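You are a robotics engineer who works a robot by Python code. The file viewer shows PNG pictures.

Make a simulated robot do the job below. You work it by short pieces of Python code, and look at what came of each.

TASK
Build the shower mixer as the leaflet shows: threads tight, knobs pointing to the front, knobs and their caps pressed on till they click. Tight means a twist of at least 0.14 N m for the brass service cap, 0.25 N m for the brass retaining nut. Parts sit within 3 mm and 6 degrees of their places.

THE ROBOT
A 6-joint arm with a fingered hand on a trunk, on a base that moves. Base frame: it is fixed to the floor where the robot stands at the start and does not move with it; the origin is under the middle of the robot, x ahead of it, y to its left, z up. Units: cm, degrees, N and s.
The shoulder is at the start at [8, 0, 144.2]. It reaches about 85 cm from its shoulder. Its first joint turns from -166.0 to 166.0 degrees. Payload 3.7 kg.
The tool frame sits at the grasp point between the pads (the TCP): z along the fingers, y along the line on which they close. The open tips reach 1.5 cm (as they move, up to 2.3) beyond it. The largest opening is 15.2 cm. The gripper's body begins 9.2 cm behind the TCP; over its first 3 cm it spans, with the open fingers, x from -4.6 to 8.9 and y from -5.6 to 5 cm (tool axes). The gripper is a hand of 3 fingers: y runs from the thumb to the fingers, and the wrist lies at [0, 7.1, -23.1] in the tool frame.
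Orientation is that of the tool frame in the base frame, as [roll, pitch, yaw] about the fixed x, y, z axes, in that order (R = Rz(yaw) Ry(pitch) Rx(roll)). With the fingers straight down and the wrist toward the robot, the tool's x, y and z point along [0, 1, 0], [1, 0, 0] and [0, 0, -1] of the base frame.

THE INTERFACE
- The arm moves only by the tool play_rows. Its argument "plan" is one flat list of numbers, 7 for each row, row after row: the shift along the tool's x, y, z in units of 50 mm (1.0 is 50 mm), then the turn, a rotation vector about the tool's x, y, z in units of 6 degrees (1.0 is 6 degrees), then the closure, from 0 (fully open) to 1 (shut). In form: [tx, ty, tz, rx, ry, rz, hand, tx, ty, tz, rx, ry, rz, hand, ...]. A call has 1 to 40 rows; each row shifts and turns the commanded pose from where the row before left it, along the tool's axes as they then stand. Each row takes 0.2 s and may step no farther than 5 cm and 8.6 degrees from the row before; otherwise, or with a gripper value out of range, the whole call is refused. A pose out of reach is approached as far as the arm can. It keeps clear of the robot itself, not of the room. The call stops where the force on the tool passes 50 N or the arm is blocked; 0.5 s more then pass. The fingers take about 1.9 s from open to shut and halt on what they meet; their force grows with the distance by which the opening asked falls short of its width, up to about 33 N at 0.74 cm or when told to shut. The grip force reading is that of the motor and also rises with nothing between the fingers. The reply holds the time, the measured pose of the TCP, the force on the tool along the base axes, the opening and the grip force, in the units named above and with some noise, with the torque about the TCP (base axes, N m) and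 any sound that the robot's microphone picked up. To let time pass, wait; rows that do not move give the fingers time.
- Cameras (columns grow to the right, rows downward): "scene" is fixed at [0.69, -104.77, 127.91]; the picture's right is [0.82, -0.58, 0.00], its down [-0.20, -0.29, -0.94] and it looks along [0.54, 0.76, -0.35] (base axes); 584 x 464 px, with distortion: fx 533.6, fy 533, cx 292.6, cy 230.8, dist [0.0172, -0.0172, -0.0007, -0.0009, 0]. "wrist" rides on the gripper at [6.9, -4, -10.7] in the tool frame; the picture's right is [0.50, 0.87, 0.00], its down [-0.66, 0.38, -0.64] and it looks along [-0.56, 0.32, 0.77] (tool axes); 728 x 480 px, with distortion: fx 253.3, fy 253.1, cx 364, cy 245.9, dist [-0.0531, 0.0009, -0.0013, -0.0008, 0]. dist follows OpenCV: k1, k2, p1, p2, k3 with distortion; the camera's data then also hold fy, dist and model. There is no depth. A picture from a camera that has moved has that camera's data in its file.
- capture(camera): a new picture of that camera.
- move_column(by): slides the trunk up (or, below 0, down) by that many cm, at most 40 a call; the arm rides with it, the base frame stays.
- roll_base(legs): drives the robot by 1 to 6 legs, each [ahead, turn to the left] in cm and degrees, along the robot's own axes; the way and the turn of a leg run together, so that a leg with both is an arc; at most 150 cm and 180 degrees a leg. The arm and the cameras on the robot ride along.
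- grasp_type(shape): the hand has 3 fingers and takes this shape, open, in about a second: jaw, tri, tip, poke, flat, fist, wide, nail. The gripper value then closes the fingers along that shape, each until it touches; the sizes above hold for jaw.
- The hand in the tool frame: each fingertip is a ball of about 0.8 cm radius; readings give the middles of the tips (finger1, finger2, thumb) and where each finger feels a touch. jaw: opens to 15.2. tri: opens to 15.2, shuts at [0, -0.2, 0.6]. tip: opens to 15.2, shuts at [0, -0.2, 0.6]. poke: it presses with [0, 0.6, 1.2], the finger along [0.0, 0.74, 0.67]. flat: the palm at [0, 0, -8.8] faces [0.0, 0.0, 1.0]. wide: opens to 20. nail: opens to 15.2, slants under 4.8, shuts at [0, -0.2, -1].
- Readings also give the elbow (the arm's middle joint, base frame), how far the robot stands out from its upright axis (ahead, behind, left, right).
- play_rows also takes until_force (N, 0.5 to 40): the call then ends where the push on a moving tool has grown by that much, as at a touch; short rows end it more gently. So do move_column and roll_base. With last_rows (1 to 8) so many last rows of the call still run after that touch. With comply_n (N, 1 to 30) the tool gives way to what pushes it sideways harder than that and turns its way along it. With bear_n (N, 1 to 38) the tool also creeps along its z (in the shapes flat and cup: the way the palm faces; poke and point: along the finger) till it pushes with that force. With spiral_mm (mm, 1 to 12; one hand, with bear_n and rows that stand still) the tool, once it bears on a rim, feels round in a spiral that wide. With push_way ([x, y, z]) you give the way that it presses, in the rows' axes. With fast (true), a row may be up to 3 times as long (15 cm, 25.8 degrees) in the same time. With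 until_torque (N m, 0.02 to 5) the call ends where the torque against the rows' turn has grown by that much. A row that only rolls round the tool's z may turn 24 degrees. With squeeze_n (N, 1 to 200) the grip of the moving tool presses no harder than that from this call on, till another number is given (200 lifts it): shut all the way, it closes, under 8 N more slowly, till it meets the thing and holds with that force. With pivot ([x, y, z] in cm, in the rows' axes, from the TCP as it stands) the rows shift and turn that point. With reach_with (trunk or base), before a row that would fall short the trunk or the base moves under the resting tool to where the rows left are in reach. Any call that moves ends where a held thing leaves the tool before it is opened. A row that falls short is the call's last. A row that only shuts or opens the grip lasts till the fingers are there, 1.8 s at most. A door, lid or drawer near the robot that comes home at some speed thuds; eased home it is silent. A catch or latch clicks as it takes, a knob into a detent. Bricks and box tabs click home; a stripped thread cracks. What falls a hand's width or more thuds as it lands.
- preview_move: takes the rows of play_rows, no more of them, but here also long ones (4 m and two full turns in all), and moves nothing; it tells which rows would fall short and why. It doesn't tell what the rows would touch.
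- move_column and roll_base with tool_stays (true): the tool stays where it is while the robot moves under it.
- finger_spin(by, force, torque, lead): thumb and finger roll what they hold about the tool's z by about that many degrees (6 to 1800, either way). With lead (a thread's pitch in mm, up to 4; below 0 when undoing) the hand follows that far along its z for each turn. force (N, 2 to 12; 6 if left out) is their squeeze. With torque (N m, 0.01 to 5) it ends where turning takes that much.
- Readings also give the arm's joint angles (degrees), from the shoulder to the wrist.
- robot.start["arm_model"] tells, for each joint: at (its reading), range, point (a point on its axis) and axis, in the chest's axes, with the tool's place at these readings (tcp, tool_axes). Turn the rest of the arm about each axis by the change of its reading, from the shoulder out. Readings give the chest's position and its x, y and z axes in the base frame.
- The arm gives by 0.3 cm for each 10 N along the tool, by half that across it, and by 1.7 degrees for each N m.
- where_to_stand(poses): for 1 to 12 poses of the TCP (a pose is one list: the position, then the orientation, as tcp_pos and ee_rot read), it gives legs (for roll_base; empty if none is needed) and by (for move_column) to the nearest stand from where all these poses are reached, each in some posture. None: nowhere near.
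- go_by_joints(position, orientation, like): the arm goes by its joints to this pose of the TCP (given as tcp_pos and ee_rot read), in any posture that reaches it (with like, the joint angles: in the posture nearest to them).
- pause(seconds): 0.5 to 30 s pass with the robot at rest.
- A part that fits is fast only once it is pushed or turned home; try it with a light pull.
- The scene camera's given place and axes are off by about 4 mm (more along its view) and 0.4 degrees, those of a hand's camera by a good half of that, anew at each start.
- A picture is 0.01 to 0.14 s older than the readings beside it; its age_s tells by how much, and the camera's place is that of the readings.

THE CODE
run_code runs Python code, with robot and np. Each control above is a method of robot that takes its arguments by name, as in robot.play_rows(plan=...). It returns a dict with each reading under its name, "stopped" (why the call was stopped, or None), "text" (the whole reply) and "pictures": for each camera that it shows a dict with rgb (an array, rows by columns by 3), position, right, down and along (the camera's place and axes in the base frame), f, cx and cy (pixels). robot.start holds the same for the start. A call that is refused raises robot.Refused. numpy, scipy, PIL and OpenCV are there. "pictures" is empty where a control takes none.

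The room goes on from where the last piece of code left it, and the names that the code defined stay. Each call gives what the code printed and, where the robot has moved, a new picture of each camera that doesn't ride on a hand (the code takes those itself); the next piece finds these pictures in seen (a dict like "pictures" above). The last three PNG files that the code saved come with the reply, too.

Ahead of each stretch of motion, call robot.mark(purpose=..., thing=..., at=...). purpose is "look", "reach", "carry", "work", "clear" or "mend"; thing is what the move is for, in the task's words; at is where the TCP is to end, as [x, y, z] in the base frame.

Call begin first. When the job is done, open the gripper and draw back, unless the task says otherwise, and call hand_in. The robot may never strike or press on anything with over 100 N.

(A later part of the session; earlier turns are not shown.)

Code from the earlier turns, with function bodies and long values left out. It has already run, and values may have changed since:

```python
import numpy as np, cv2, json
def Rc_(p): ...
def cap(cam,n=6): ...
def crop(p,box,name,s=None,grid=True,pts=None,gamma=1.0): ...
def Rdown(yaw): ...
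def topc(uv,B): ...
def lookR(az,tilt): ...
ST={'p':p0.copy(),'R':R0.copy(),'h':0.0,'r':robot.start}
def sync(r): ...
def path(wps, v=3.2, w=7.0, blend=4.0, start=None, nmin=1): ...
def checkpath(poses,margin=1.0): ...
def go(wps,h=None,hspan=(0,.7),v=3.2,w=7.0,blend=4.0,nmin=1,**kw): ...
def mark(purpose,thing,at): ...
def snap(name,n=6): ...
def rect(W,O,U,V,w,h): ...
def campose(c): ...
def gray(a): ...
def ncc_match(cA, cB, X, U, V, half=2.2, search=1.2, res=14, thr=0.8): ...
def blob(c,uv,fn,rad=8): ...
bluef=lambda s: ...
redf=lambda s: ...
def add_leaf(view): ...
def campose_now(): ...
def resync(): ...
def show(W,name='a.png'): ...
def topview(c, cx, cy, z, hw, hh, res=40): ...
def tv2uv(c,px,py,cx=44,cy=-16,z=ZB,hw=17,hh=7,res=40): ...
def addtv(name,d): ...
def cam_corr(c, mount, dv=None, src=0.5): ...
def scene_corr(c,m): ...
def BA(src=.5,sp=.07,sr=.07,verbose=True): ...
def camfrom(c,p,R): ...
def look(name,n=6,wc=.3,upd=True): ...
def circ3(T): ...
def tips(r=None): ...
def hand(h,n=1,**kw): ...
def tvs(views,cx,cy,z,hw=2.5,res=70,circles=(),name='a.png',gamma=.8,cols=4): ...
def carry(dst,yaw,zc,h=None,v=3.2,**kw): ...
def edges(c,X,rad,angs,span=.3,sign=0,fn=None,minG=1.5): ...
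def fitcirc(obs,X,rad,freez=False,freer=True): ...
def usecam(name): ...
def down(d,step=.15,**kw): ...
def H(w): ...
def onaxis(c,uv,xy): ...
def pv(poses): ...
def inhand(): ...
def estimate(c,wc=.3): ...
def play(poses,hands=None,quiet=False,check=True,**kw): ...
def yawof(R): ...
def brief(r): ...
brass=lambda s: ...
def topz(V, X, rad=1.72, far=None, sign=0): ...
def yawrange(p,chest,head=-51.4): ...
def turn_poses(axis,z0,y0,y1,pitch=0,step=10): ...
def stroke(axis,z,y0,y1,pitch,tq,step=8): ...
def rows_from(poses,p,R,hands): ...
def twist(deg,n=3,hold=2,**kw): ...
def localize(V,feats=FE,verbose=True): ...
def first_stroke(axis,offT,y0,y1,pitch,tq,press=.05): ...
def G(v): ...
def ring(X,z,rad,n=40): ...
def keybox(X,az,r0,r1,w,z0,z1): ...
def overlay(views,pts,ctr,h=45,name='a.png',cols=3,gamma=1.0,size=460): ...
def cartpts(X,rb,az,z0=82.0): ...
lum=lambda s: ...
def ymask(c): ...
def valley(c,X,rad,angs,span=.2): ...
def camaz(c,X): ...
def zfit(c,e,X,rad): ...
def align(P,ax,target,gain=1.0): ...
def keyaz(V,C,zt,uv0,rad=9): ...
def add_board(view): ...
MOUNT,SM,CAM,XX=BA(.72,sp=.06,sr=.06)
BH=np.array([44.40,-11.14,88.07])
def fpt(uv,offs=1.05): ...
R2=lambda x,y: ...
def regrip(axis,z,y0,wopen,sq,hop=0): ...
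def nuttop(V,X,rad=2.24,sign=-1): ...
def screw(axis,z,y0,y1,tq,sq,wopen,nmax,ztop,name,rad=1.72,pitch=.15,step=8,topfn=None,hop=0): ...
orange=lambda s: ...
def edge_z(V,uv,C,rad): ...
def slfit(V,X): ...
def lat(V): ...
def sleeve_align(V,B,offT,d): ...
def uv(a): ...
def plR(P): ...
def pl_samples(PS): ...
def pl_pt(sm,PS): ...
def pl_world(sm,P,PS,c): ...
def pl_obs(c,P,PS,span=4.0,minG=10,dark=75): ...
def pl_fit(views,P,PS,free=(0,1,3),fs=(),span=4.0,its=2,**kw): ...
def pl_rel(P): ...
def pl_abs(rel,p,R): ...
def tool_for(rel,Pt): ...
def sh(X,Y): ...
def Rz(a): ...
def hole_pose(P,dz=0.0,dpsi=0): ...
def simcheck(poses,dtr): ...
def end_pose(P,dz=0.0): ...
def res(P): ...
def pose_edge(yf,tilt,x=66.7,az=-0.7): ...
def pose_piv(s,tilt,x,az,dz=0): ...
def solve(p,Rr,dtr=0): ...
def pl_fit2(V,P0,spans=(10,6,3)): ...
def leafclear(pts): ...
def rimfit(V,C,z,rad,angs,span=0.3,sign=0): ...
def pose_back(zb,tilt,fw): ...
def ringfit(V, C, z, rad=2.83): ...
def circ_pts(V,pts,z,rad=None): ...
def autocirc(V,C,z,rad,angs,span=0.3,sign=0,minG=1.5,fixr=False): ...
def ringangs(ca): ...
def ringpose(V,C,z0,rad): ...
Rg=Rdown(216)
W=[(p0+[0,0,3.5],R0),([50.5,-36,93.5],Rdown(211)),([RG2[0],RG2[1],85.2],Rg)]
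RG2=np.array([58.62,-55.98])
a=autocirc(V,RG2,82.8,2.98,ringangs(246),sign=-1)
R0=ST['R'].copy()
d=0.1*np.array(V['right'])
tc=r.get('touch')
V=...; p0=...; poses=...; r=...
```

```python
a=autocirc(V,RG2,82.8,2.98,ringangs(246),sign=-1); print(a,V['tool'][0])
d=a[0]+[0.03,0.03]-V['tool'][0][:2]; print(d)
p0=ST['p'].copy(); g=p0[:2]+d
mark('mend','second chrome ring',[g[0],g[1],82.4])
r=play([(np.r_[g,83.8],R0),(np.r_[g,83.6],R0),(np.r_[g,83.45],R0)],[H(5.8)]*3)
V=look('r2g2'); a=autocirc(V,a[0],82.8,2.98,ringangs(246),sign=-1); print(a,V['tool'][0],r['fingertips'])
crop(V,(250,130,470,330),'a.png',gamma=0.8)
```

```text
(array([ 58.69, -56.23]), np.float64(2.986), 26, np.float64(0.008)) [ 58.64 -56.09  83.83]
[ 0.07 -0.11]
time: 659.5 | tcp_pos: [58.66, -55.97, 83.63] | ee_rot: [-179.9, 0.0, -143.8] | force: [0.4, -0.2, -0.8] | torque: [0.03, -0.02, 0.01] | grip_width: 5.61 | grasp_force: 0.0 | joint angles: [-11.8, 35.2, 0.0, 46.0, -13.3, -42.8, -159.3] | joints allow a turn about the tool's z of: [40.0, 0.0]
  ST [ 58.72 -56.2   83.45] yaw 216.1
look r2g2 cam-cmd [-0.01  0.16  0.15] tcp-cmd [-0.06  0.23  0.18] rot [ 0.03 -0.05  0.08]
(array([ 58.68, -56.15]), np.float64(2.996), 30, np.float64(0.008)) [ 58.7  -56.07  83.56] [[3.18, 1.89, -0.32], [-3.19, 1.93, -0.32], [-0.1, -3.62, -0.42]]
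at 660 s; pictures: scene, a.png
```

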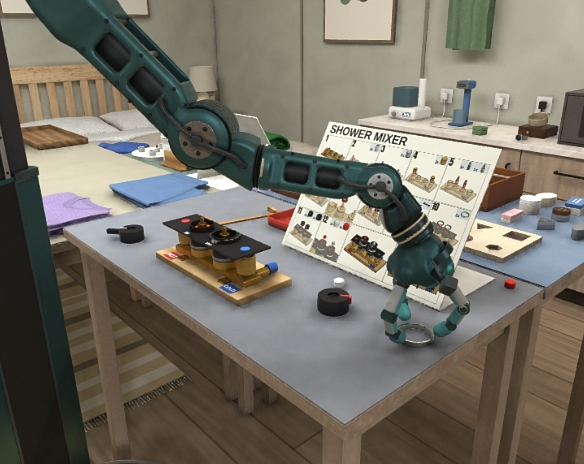

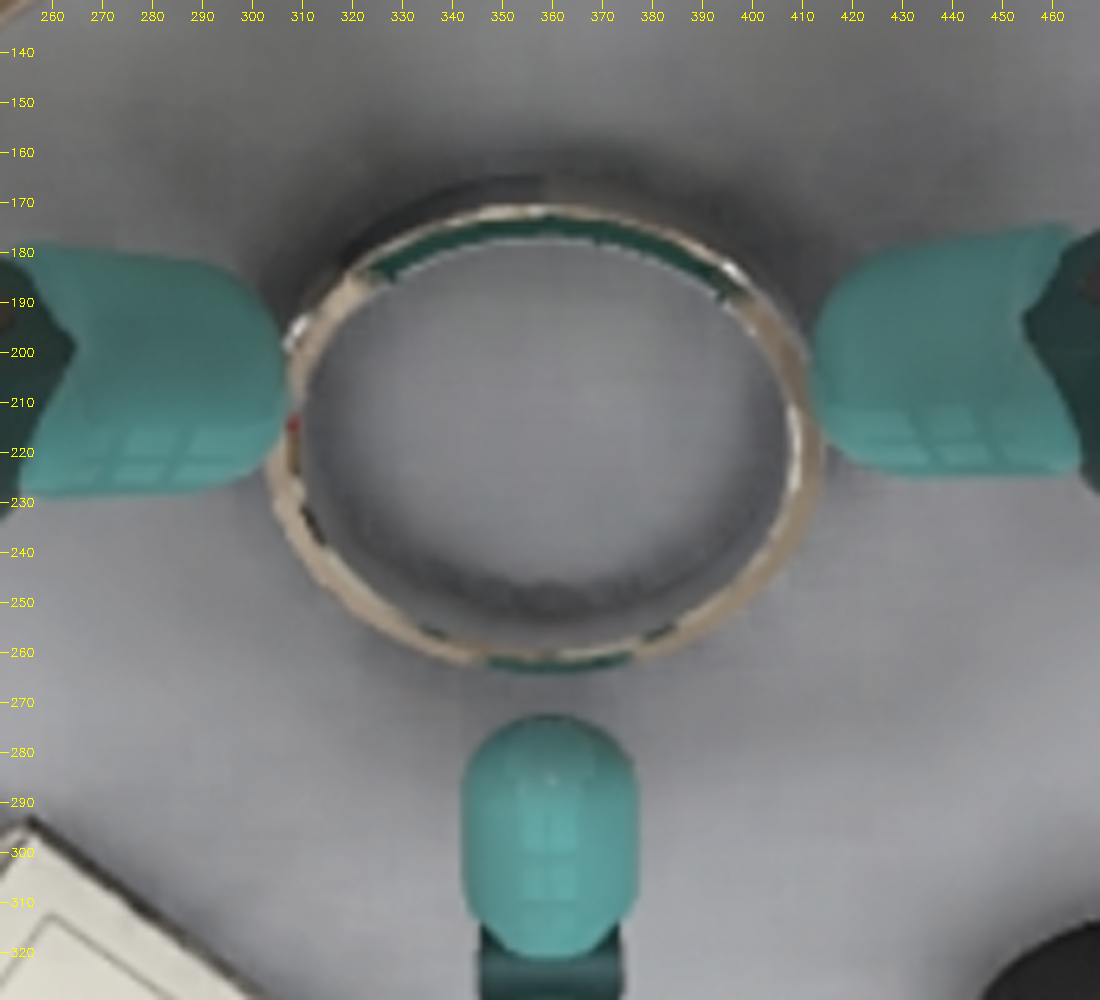

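```python
p0=ST['p'].copy()
poses=path([([p0[0],p0[1]-0.03,82.3],R0)],v=0.25); poses+=[poses[-1]]*3
r=play(poses,until_force=6)
print(r['fingertips'],r.get('touch'))
V=look('r2g3',upd=False); crop(V,(250,130,470,330),'a.png',gamma=0.8); print(V['position'][2]-82.8, ST['p'])
```

```text
time: 661.9 | tcp_pos: [58.74, -56.13, 82.58] | ee_rot: [180.0, -0.1, -143.8] | force: [-0.4, 0.3, 2.7] | mean force: [-0.43, 0.92, 5.41] | torque: [0.03, 0.09, 0.04] | grip_width: 5.59 | grasp_force: 0.0 | touch: [[3.0, 1.65, 0.65], [-2.96, 1.6, 0.5], -] | joint angles: [-11.8, 37.0, 0.0, 40.1, -14.5, -39.0, -157.9] | joints allow a turn about the tool's z of: [30.0, 0.0] | stopped in row 9: the force on the tool changed by as much as was asked; the commanded pose now lies on the row's line, as far along as the tool got
  ST [ 58.7  -56.09  82.54] yaw 216.1
[[3.24, 1.9, -0.31], [-3.19, 1.93, -0.32], [-0.1, -3.62, -0.42]] [[3.0, 1.65, 0.65], [-2.96, 1.6, 0.5], None]
look r2g3 cam-cmd [ 0.08 -0.04 -0.01] tcp-cmd [ 0.04 -0.04  0.04] rot [-0.01  0.08  0.04]
10.084643951970278 [ 58.7  -56.09  82.54]
at 662 s; pictures: scene, a.png
```

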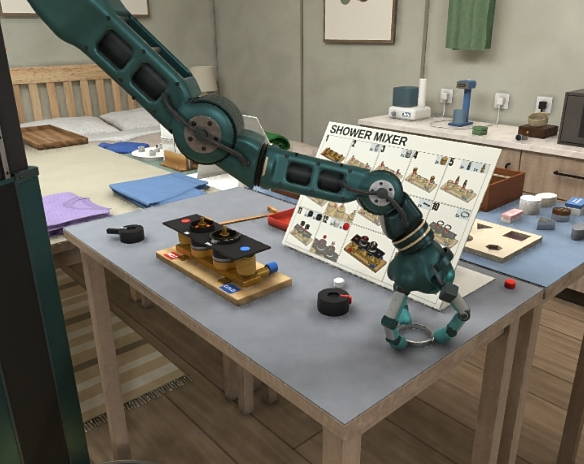

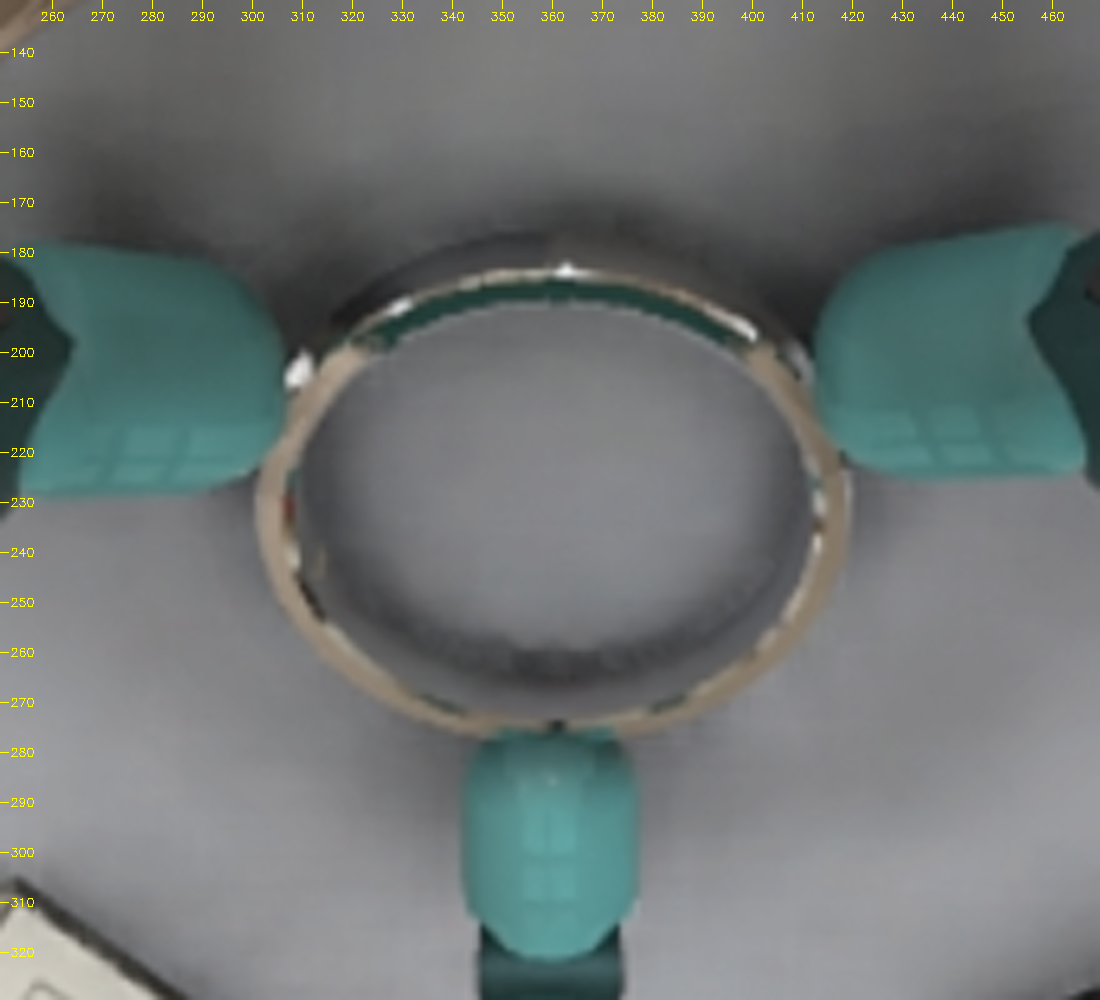

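```python
p0=ST['p'].copy()
poses=[(p0+[0,0,-0.3],R0)]+[(p0+[0,0,-0.38],R0)]*5
r=play(poses,[H(5.8)]+[H(4.9)]*5,squeeze_n=3)
print(r['fingertips'],r.get('touch'))
V=look('r2c2',upd=False); crop(V,(250,130,470,330),'a.png',gamma=0.8); print(V['position'][2]-82.8, ST['p'])
```

```text
time: 663.3 | tcp_pos: [58.81, -56.15, 82.63] | ee_rot: [-179.9, 0.0, -143.8] | force: [-0.7, 0.8, 6.3] | mean force: [-1.44, 1.17, 6.64] | torque: [0.11, 0.06, 0.02] | grip_width: 5.64 | grasp_force: 3.0 | touch: [[2.71, 1.63, 0.08], [-2.72, 1.61, 0.16], [-0.04, -2.77, -0.58]] | joint angles: [-11.7, 37.5, 0.0, 39.0, -14.5, -38.3, -157.8] | joints allow a turn about the tool's z of: [20.0, 0.0]
  ST [ 58.7  -56.09  82.16] yaw 216.1
[[3.14, 1.74, -0.45], [-3.08, 1.83, -0.39], [0.03, -3.48, -0.59]] [[2.71, 1.63, 0.08], [-2.72, 1.61, 0.16], [-0.04, -2.77, -0.58]]
look r2c2 cam-cmd [ 0.04 -0.09  0.19] tcp-cmd [ 0.11 -0.06  0.47] rot [ 0.07 -0.02  0.08]
9.874066569403837 [ 58.7  -56.09  82.16]
at 663 s; pictures: scene, a.png
```

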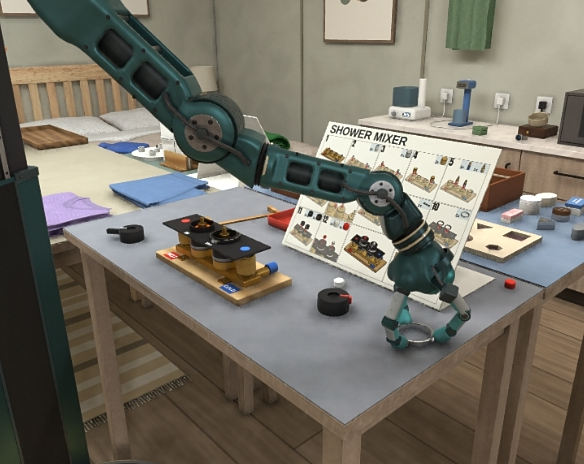

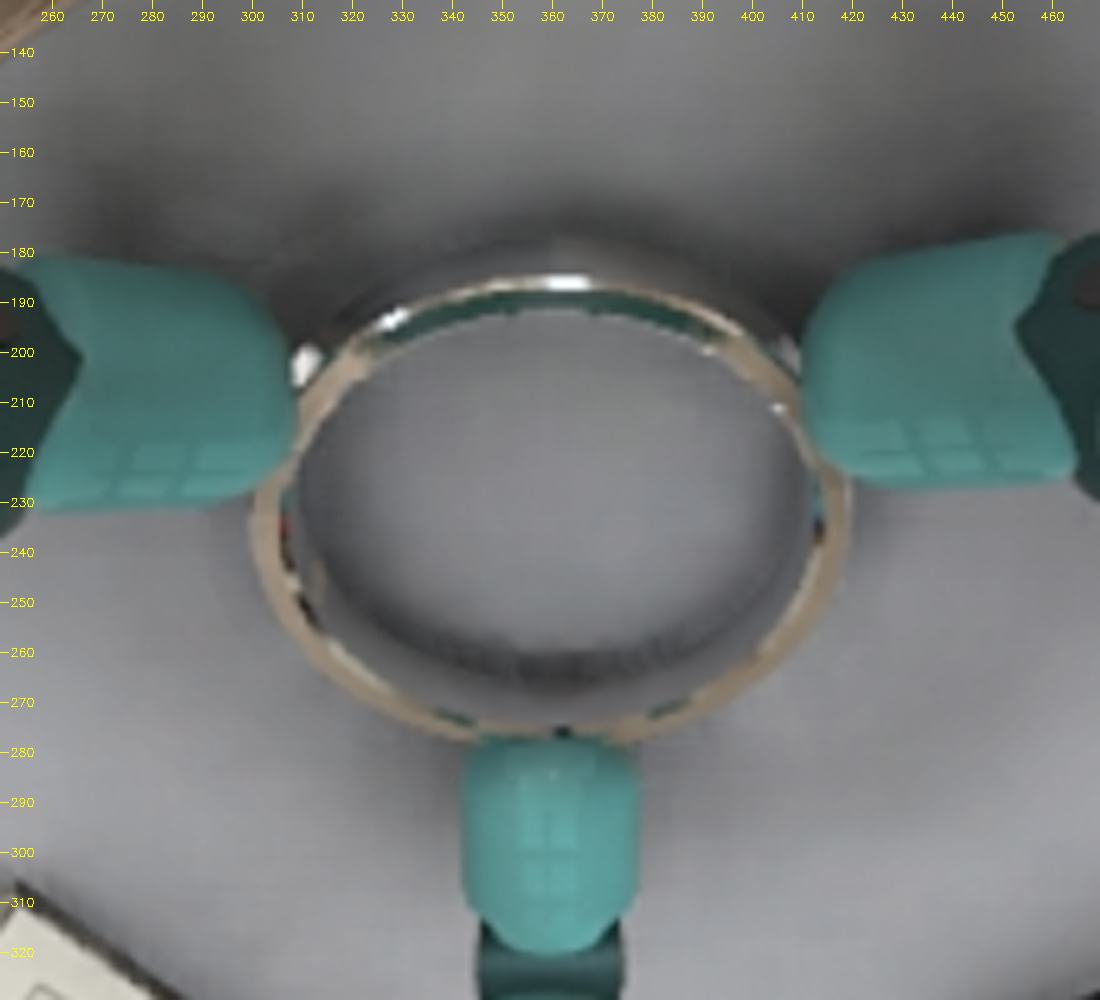

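```python
mark('carry','second chrome ring',[BH[0],BH[1],90.8])
p0=ST['p'].copy()
poses=path([(p0+[0,0,2.3],R0)],v=0.4); poses+=[poses[-1]]*3
r=play(poses,squeeze_n=4); print(r['fingertips'])
V=look('r2l2'); crop(V,(250,130,470,330),'b.png',gamma=0.8)
```

```text
time: 665.6 | tcp_pos: [58.82, -56.1, 84.44] | ee_rot: [-179.9, 0.0, -143.8] | force: [-0.6, -0.2, -0.2] | mean force: [-0.27, 0.06, 0.12] | torque: [-0.04, 0.0, -0.01] | grip_width: 5.59 | grasp_force: 3.7 | touch: [[2.55, 1.47, -0.37], [-2.47, 1.55, -0.33], [0.02, -2.76, -0.54]] | joint angles: [-11.8, 35.0, 0.0, 48.2, -12.8, -44.8, -160.0] | joints allow a turn about the tool's z of: [40.0, 0.0]
  ST [ 58.7  -56.09  84.46] yaw 216.1
[[3.14, 1.74, -0.45], [-3.08, 1.83, -0.39], [0.03, -3.48, -0.59]]
look r2l2 cam-cmd [ 0.1  -0.14 -0.33] tcp-cmd [ 0.12 -0.01 -0.02] rot [0.07 0.   0.01]
at 666 s; pictures: scene, b.png
```

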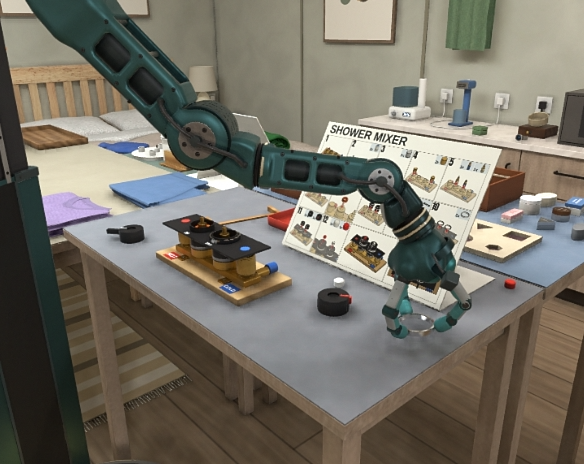

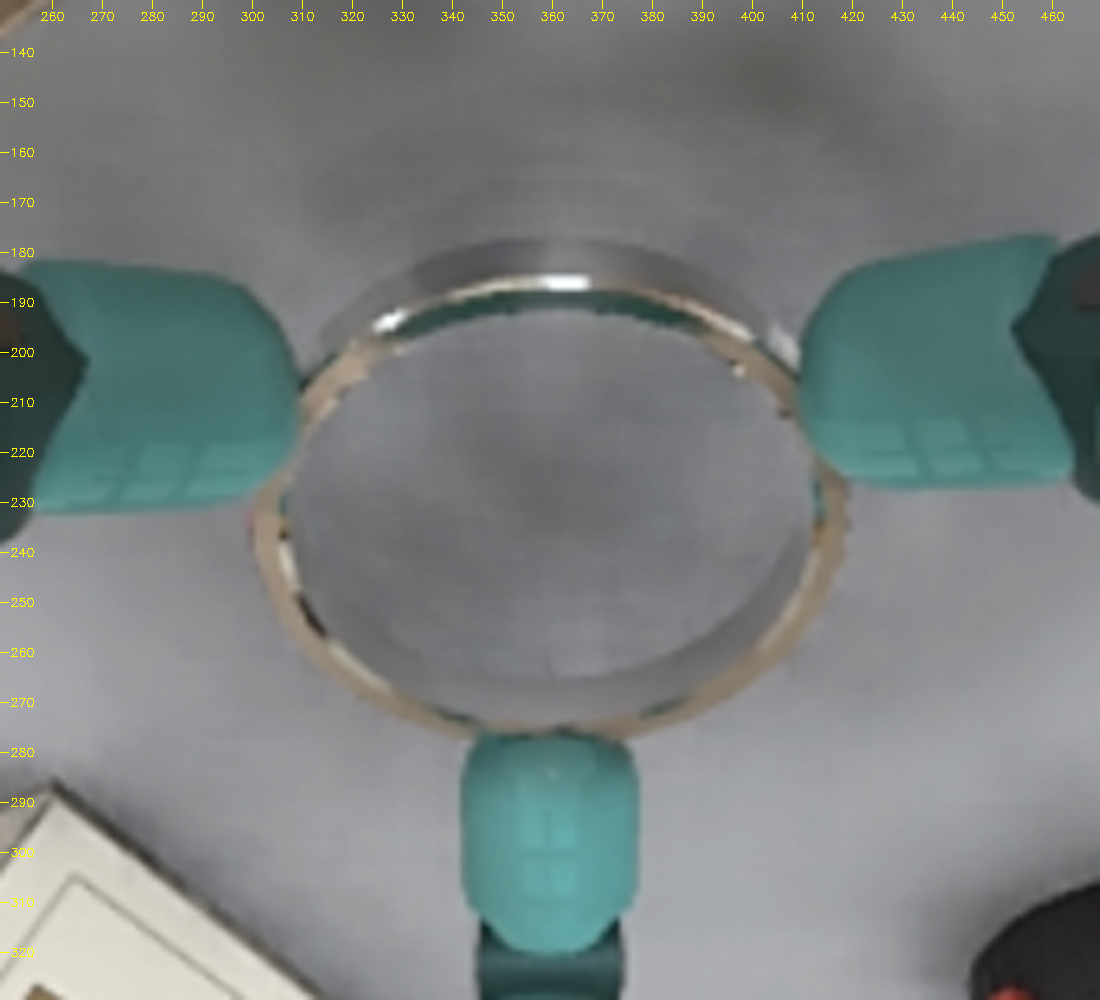

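```python
R=Rdown(236)
W=[([56.8,-50,89.0],Rdown(217)),([51.0,-32,94.0],Rdown(226)),([BH[0],BH[1],94.1],R)]
poses=path(W,v=1.8,w=3,blend=5); print(len(poses),checkpath(poses))
if pv(poses):
    r=play(poses)
    print(r['fingertips'],r.get('touch'))
    V=look('r2H'); show(V)
    zr=V['position'][2]-9.9; ca=yawof(ST['R'])+30
    a=autocirc(V,BH,zr,2.93,ringangs(ca),sign=-1); print('ring',zr,a,V['tool'][0])
    print('sleeve inner',autocirc(V,BH+[-0.1,0,0],91.3,2.38,np.r_[ca+np.arange(120,241,5)],sign=1,minG=0.7,fixr=True))
    tvs([V],BH[0],BH[1],91.3,hw=3.8,res=100,circles=[(BH[0],BH[1],2.55),(BH[0],BH[1],2.35)],name='b.png',gamma=0.5)
```

```text
29 (np.float64(10.9), (3, array([ -15.,   25.,   72.,  -12.,  -60., -161.])))
preview: every row is in reach
time: 671.9 | tcp_pos: [44.4, -11.04, 94.21] | ee_rot: [180.0, 0.0, -124.0] | force: [0.0, -0.8, -0.2] | torque: [-0.02, 0.0, -0.03] | grip_width: 5.59 | grasp_force: 3.8 | touch: [[2.69, 1.42, -0.38], [-2.44, 1.47, -0.4], [0.03, -2.75, -0.5]] | joint angles: [-82.6, -4.8, 0.0, 128.5, -36.5, -101.6, -129.7] | joints allow a turn about the tool's z of: [20.0, -40.0]
  ST [ 44.4  -11.14  94.1 ] yaw 236.0
[[3.14, 1.74, -0.45], [-3.08, 1.83, -0.39], [0.03, -3.48, -0.59]] [[2.69, 1.42, -0.38], [-2.44, 1.47, -0.4], [0.03, -2.75, -0.5]]
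look r2H cam-cmd [-0.    0.19 -0.04] tcp-cmd [0.   0.1  0.11] rot [0.02 0.03 0.09]
ring 94.5303707837518 (array([ 44.35, -11.04]), np.float64(2.941), 31, np.float64(0.017)) [ 44.4  -11.03  94.1 ]
sleeve inner (array([ 44.39, -11.  ]), 2.38, 25, np.float64(0.032))
at 672 s; pictures: scene, a.png, b.png
```

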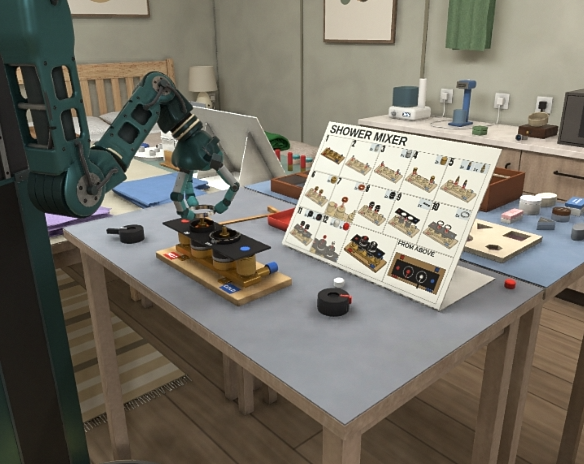

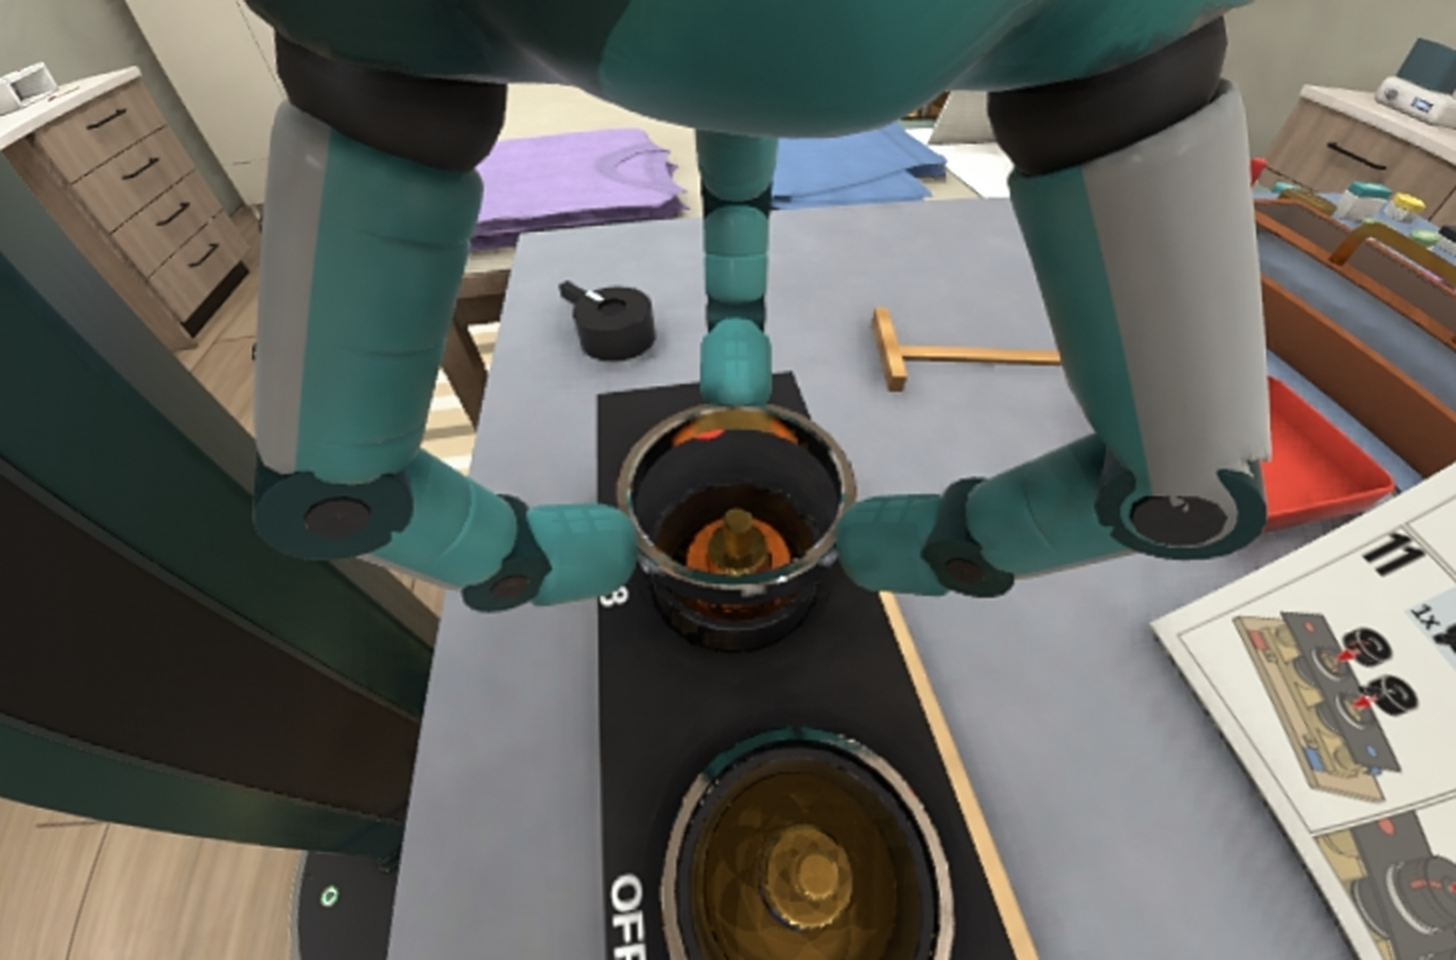

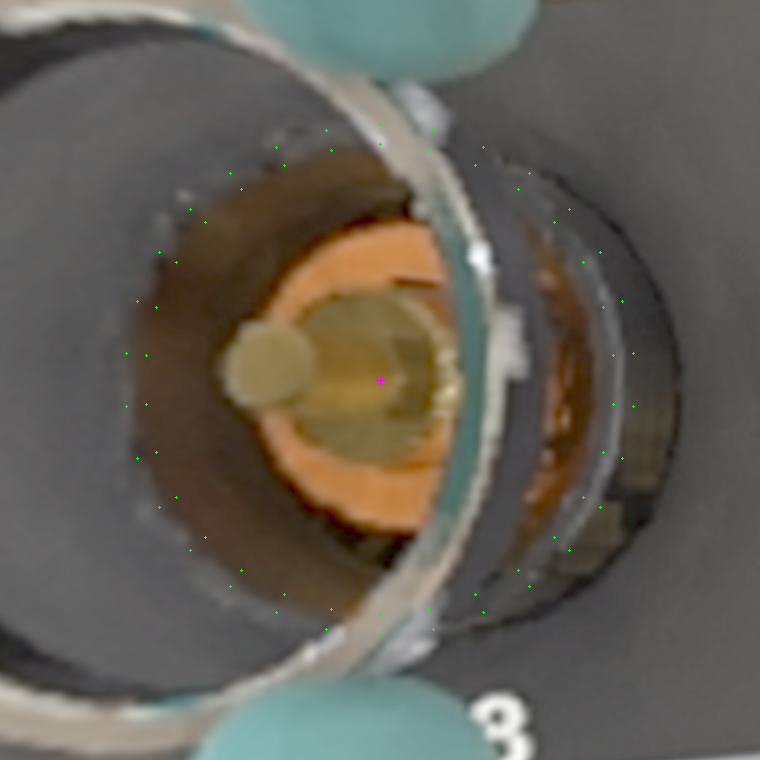

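```python
r=go([([BH[0]+0.02,BH[1]+0.04,91.95],R)],v=0.6)
V=look('r2H2')
zr=V['position'][2]-9.9; ca=yawof(ST['R'])+30
a=autocirc(V,BH,zr,2.93,ringangs(ca),sign=-1); print('ring',zr,a)
print('sleeve inner',autocirc(V,BH+[0,0.1,0],91.3,2.38,np.r_[ca+np.arange(110,251,5)],sign=1,minG=0.7,fixr=True))
crop(V,(280,150,440,300),'a.png',gamma=0.5)
```

```text
time: 673.4 | tcp_pos: [44.5, -11.13, 92.02] | ee_rot: [180.0, 0.0, -124.0] | force: [0.5, 1.1, -0.1] | torque: [0.01, -0.01, 0.0] | grip_width: 5.59 | grasp_force: 4.1 | touch: [[2.53, 1.32, -0.43], [-2.5, 1.44, -0.4], [0.05, -2.82, -0.58]] | joint angles: [-82.2, -6.5, 0.0, 124.9, -35.8, -97.1, -126.9] | joints allow a turn about the tool's z of: [30.0, -40.0]
  ST [ 44.42 -11.1   91.95] yaw 236.0
look r2H2 cam-cmd [-0.04 -0.24 -0.07] tcp-cmd [ 0.08 -0.03  0.07] rot [0.02 0.08 0.05]
ring 92.36264226818346 (array([ 44.4 , -11.21]), np.float64(2.968), 37, np.float64(0.023))
sleeve inner (array([ 44.37, -11.04]), 2.38, 27, np.float64(0.021))
at 673 s; pictures: scene, a.png
```

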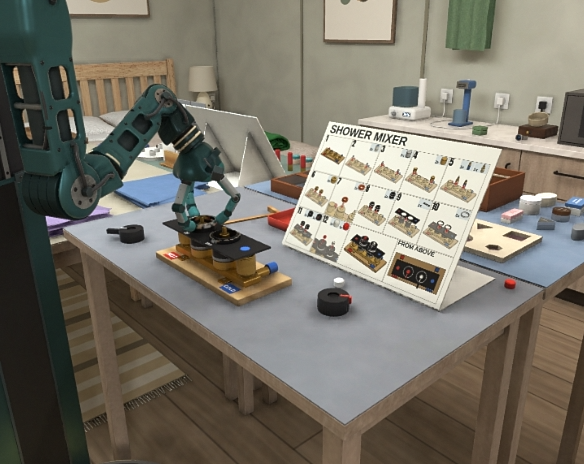

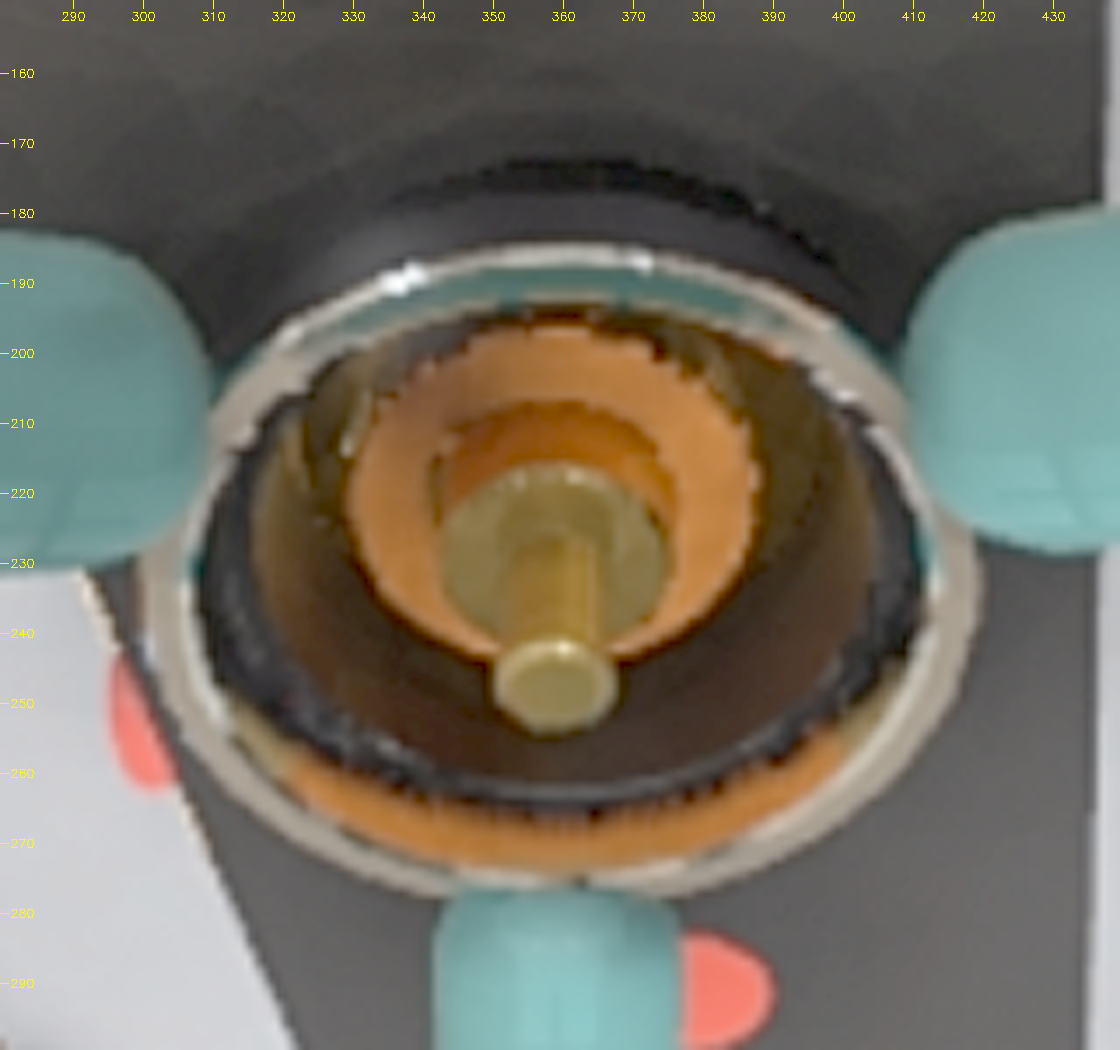

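```python
p0=ST['p'].copy(); R0=ST['R'].copy()
d=np.array([-0.02,0.16])
W=[(p0+[d[0],d[1],-0.06],R0),(p0+[d[0],d[1],-1.45],R0)]
r=go(W,v=0.2,blend=0.1,until_force=2.5)
V=look('r2H3'); print(r['fingertips'])
crop(V,(270,140,450,310),'a.png',gamma=0.5)
S=scene_corr(cap('scene',12),SM)
crop(S,(160,185,270,265),'b.png',gamma=0.7)
```

```text
time: 675.7 | tcp_pos: [44.45, -11.05, 91.05] | ee_rot: [180.0, 0.0, -124.0] | force: [0.4, 0.1, -0.1] | torque: [0.03, 0.01, -0.01] | grip_width: 5.6 | grasp_force: 4.4 | touch: [[2.64, 1.45, -0.39], [-2.43, 1.48, -0.4], [0.0, -2.78, -0.43]] | joint angles: [-82.6, -7.0, 0.0, 123.2, -35.7, -95.5, -125.3] | joints allow a turn about the tool's z of: [30.0, -40.0] | stopped in row 9: the force on the tool changed by as much as was asked; the commanded pose now lies on the row's line, as far along as the tool got
  ST [ 44.39 -11.07  91.02] yaw 236.1
look r2H3 cam-cmd [-0.06 -0.08 -0.01] tcp-cmd [0.06 0.02 0.03] rot [0.03 0.01 0.05]
[[3.14, 1.74, -0.45], [-3.08, 1.83, -0.39], [0.03, -3.48, -0.59]]
at 676 s; pictures: scene, a.png, b.png
```

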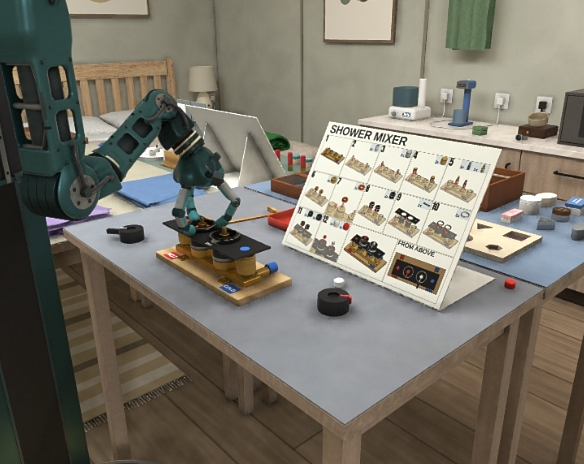

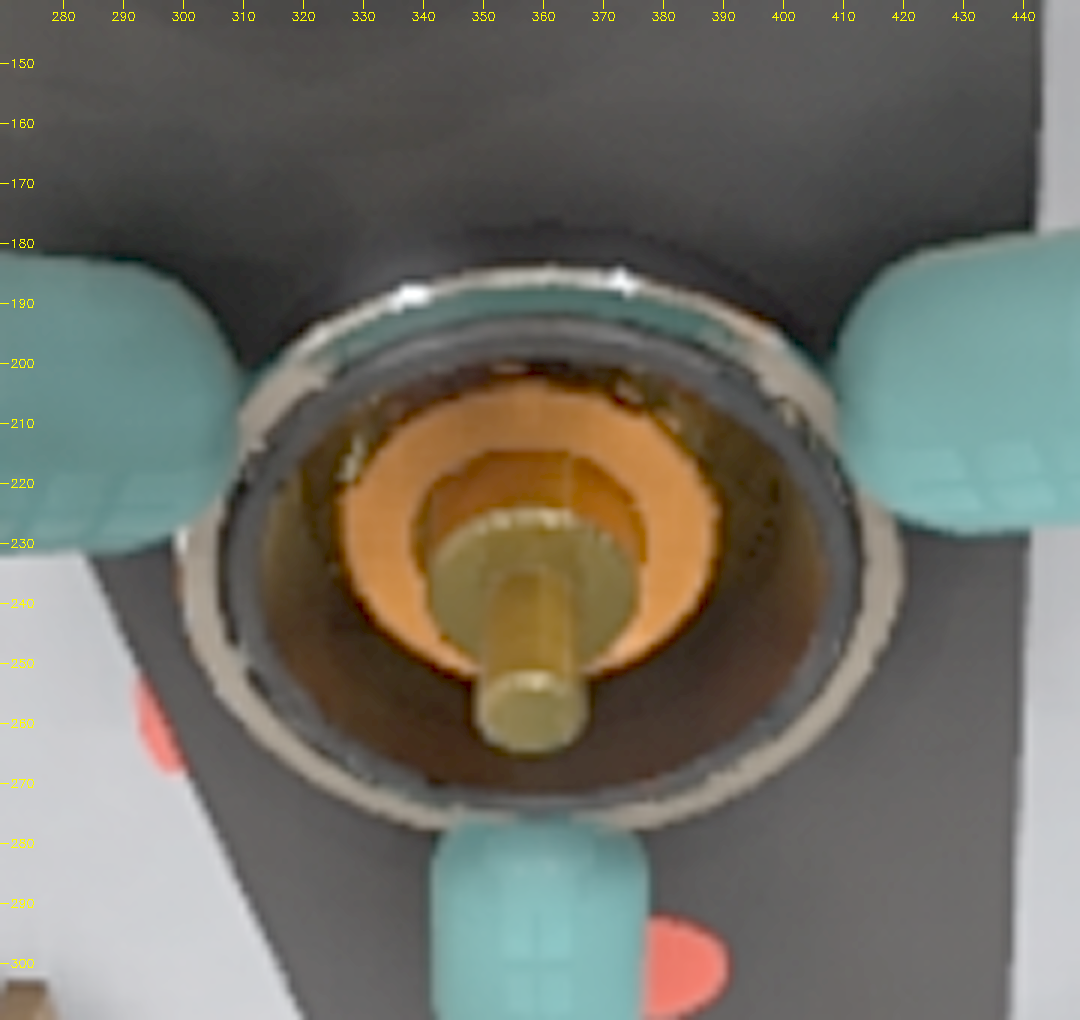

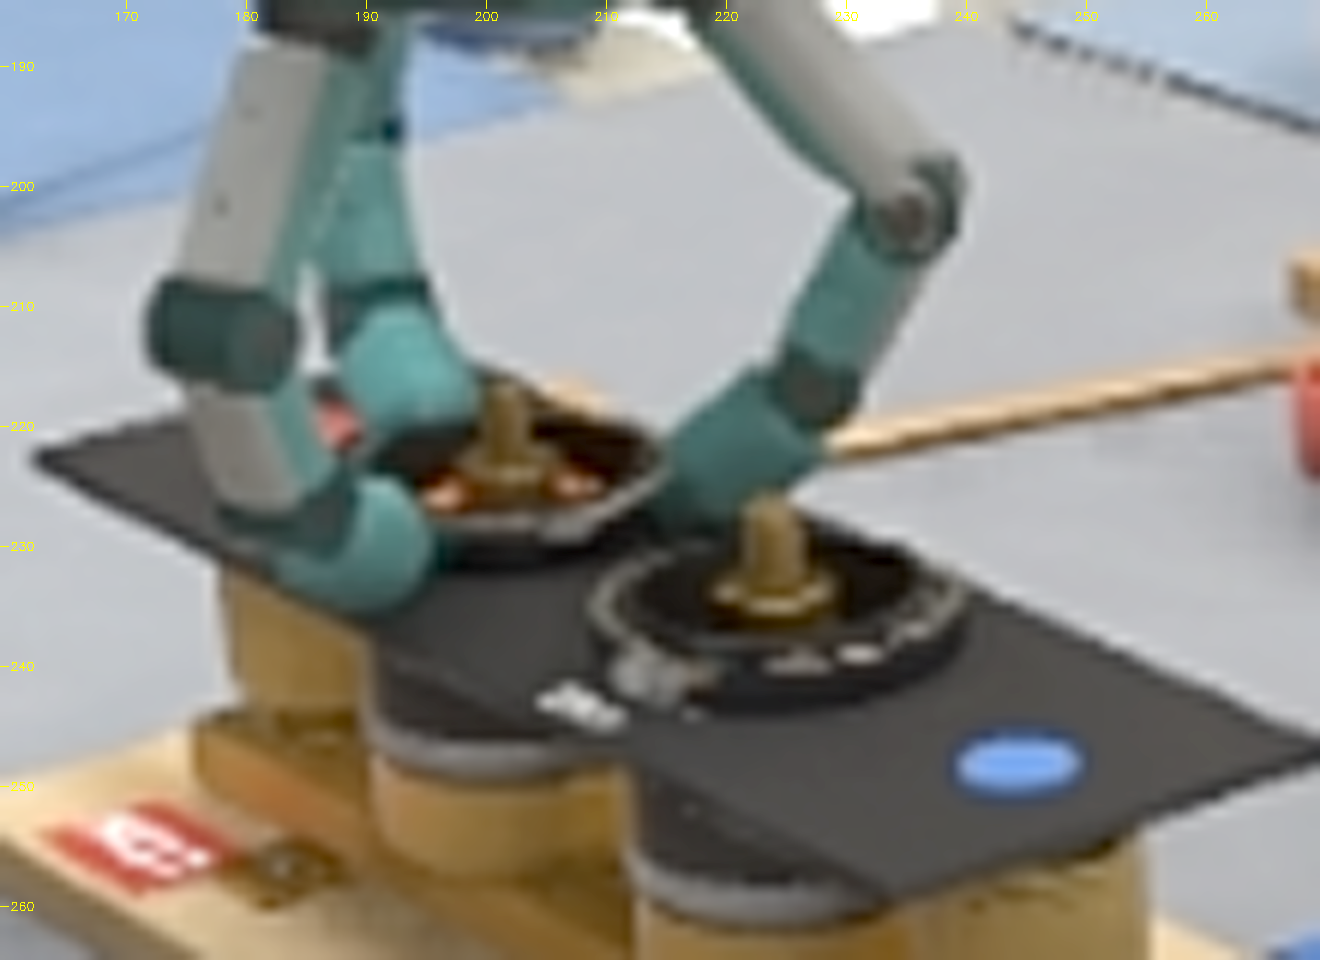

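```python
tvs([G('r1h'),G('r1h2'),G('r2h'),G('s1h'),G('k1h'),G('bh'),G('body1'),S],54.8,-40.4,84.4,hw=4.2,res=45,name='a.png',gamma=0.55,circles=[(54.8,-40.4,2.5)])
tvs([G('r2H'),G('s2H2'),G('ph2'),G('wh'),G('k2g'),G('k2H'),G('cvH'),S],37.3,12.3,84.4,hw=5.5,res=35,name='b.png',gamma=0.55,circles=[(37.3,12.3,2.5)])
crop(G('r2h'),(400,270,520,370),'c.png',gamma=0.55)
```

```text
at 676 s; pictures: a.png, b.png, c.png
```

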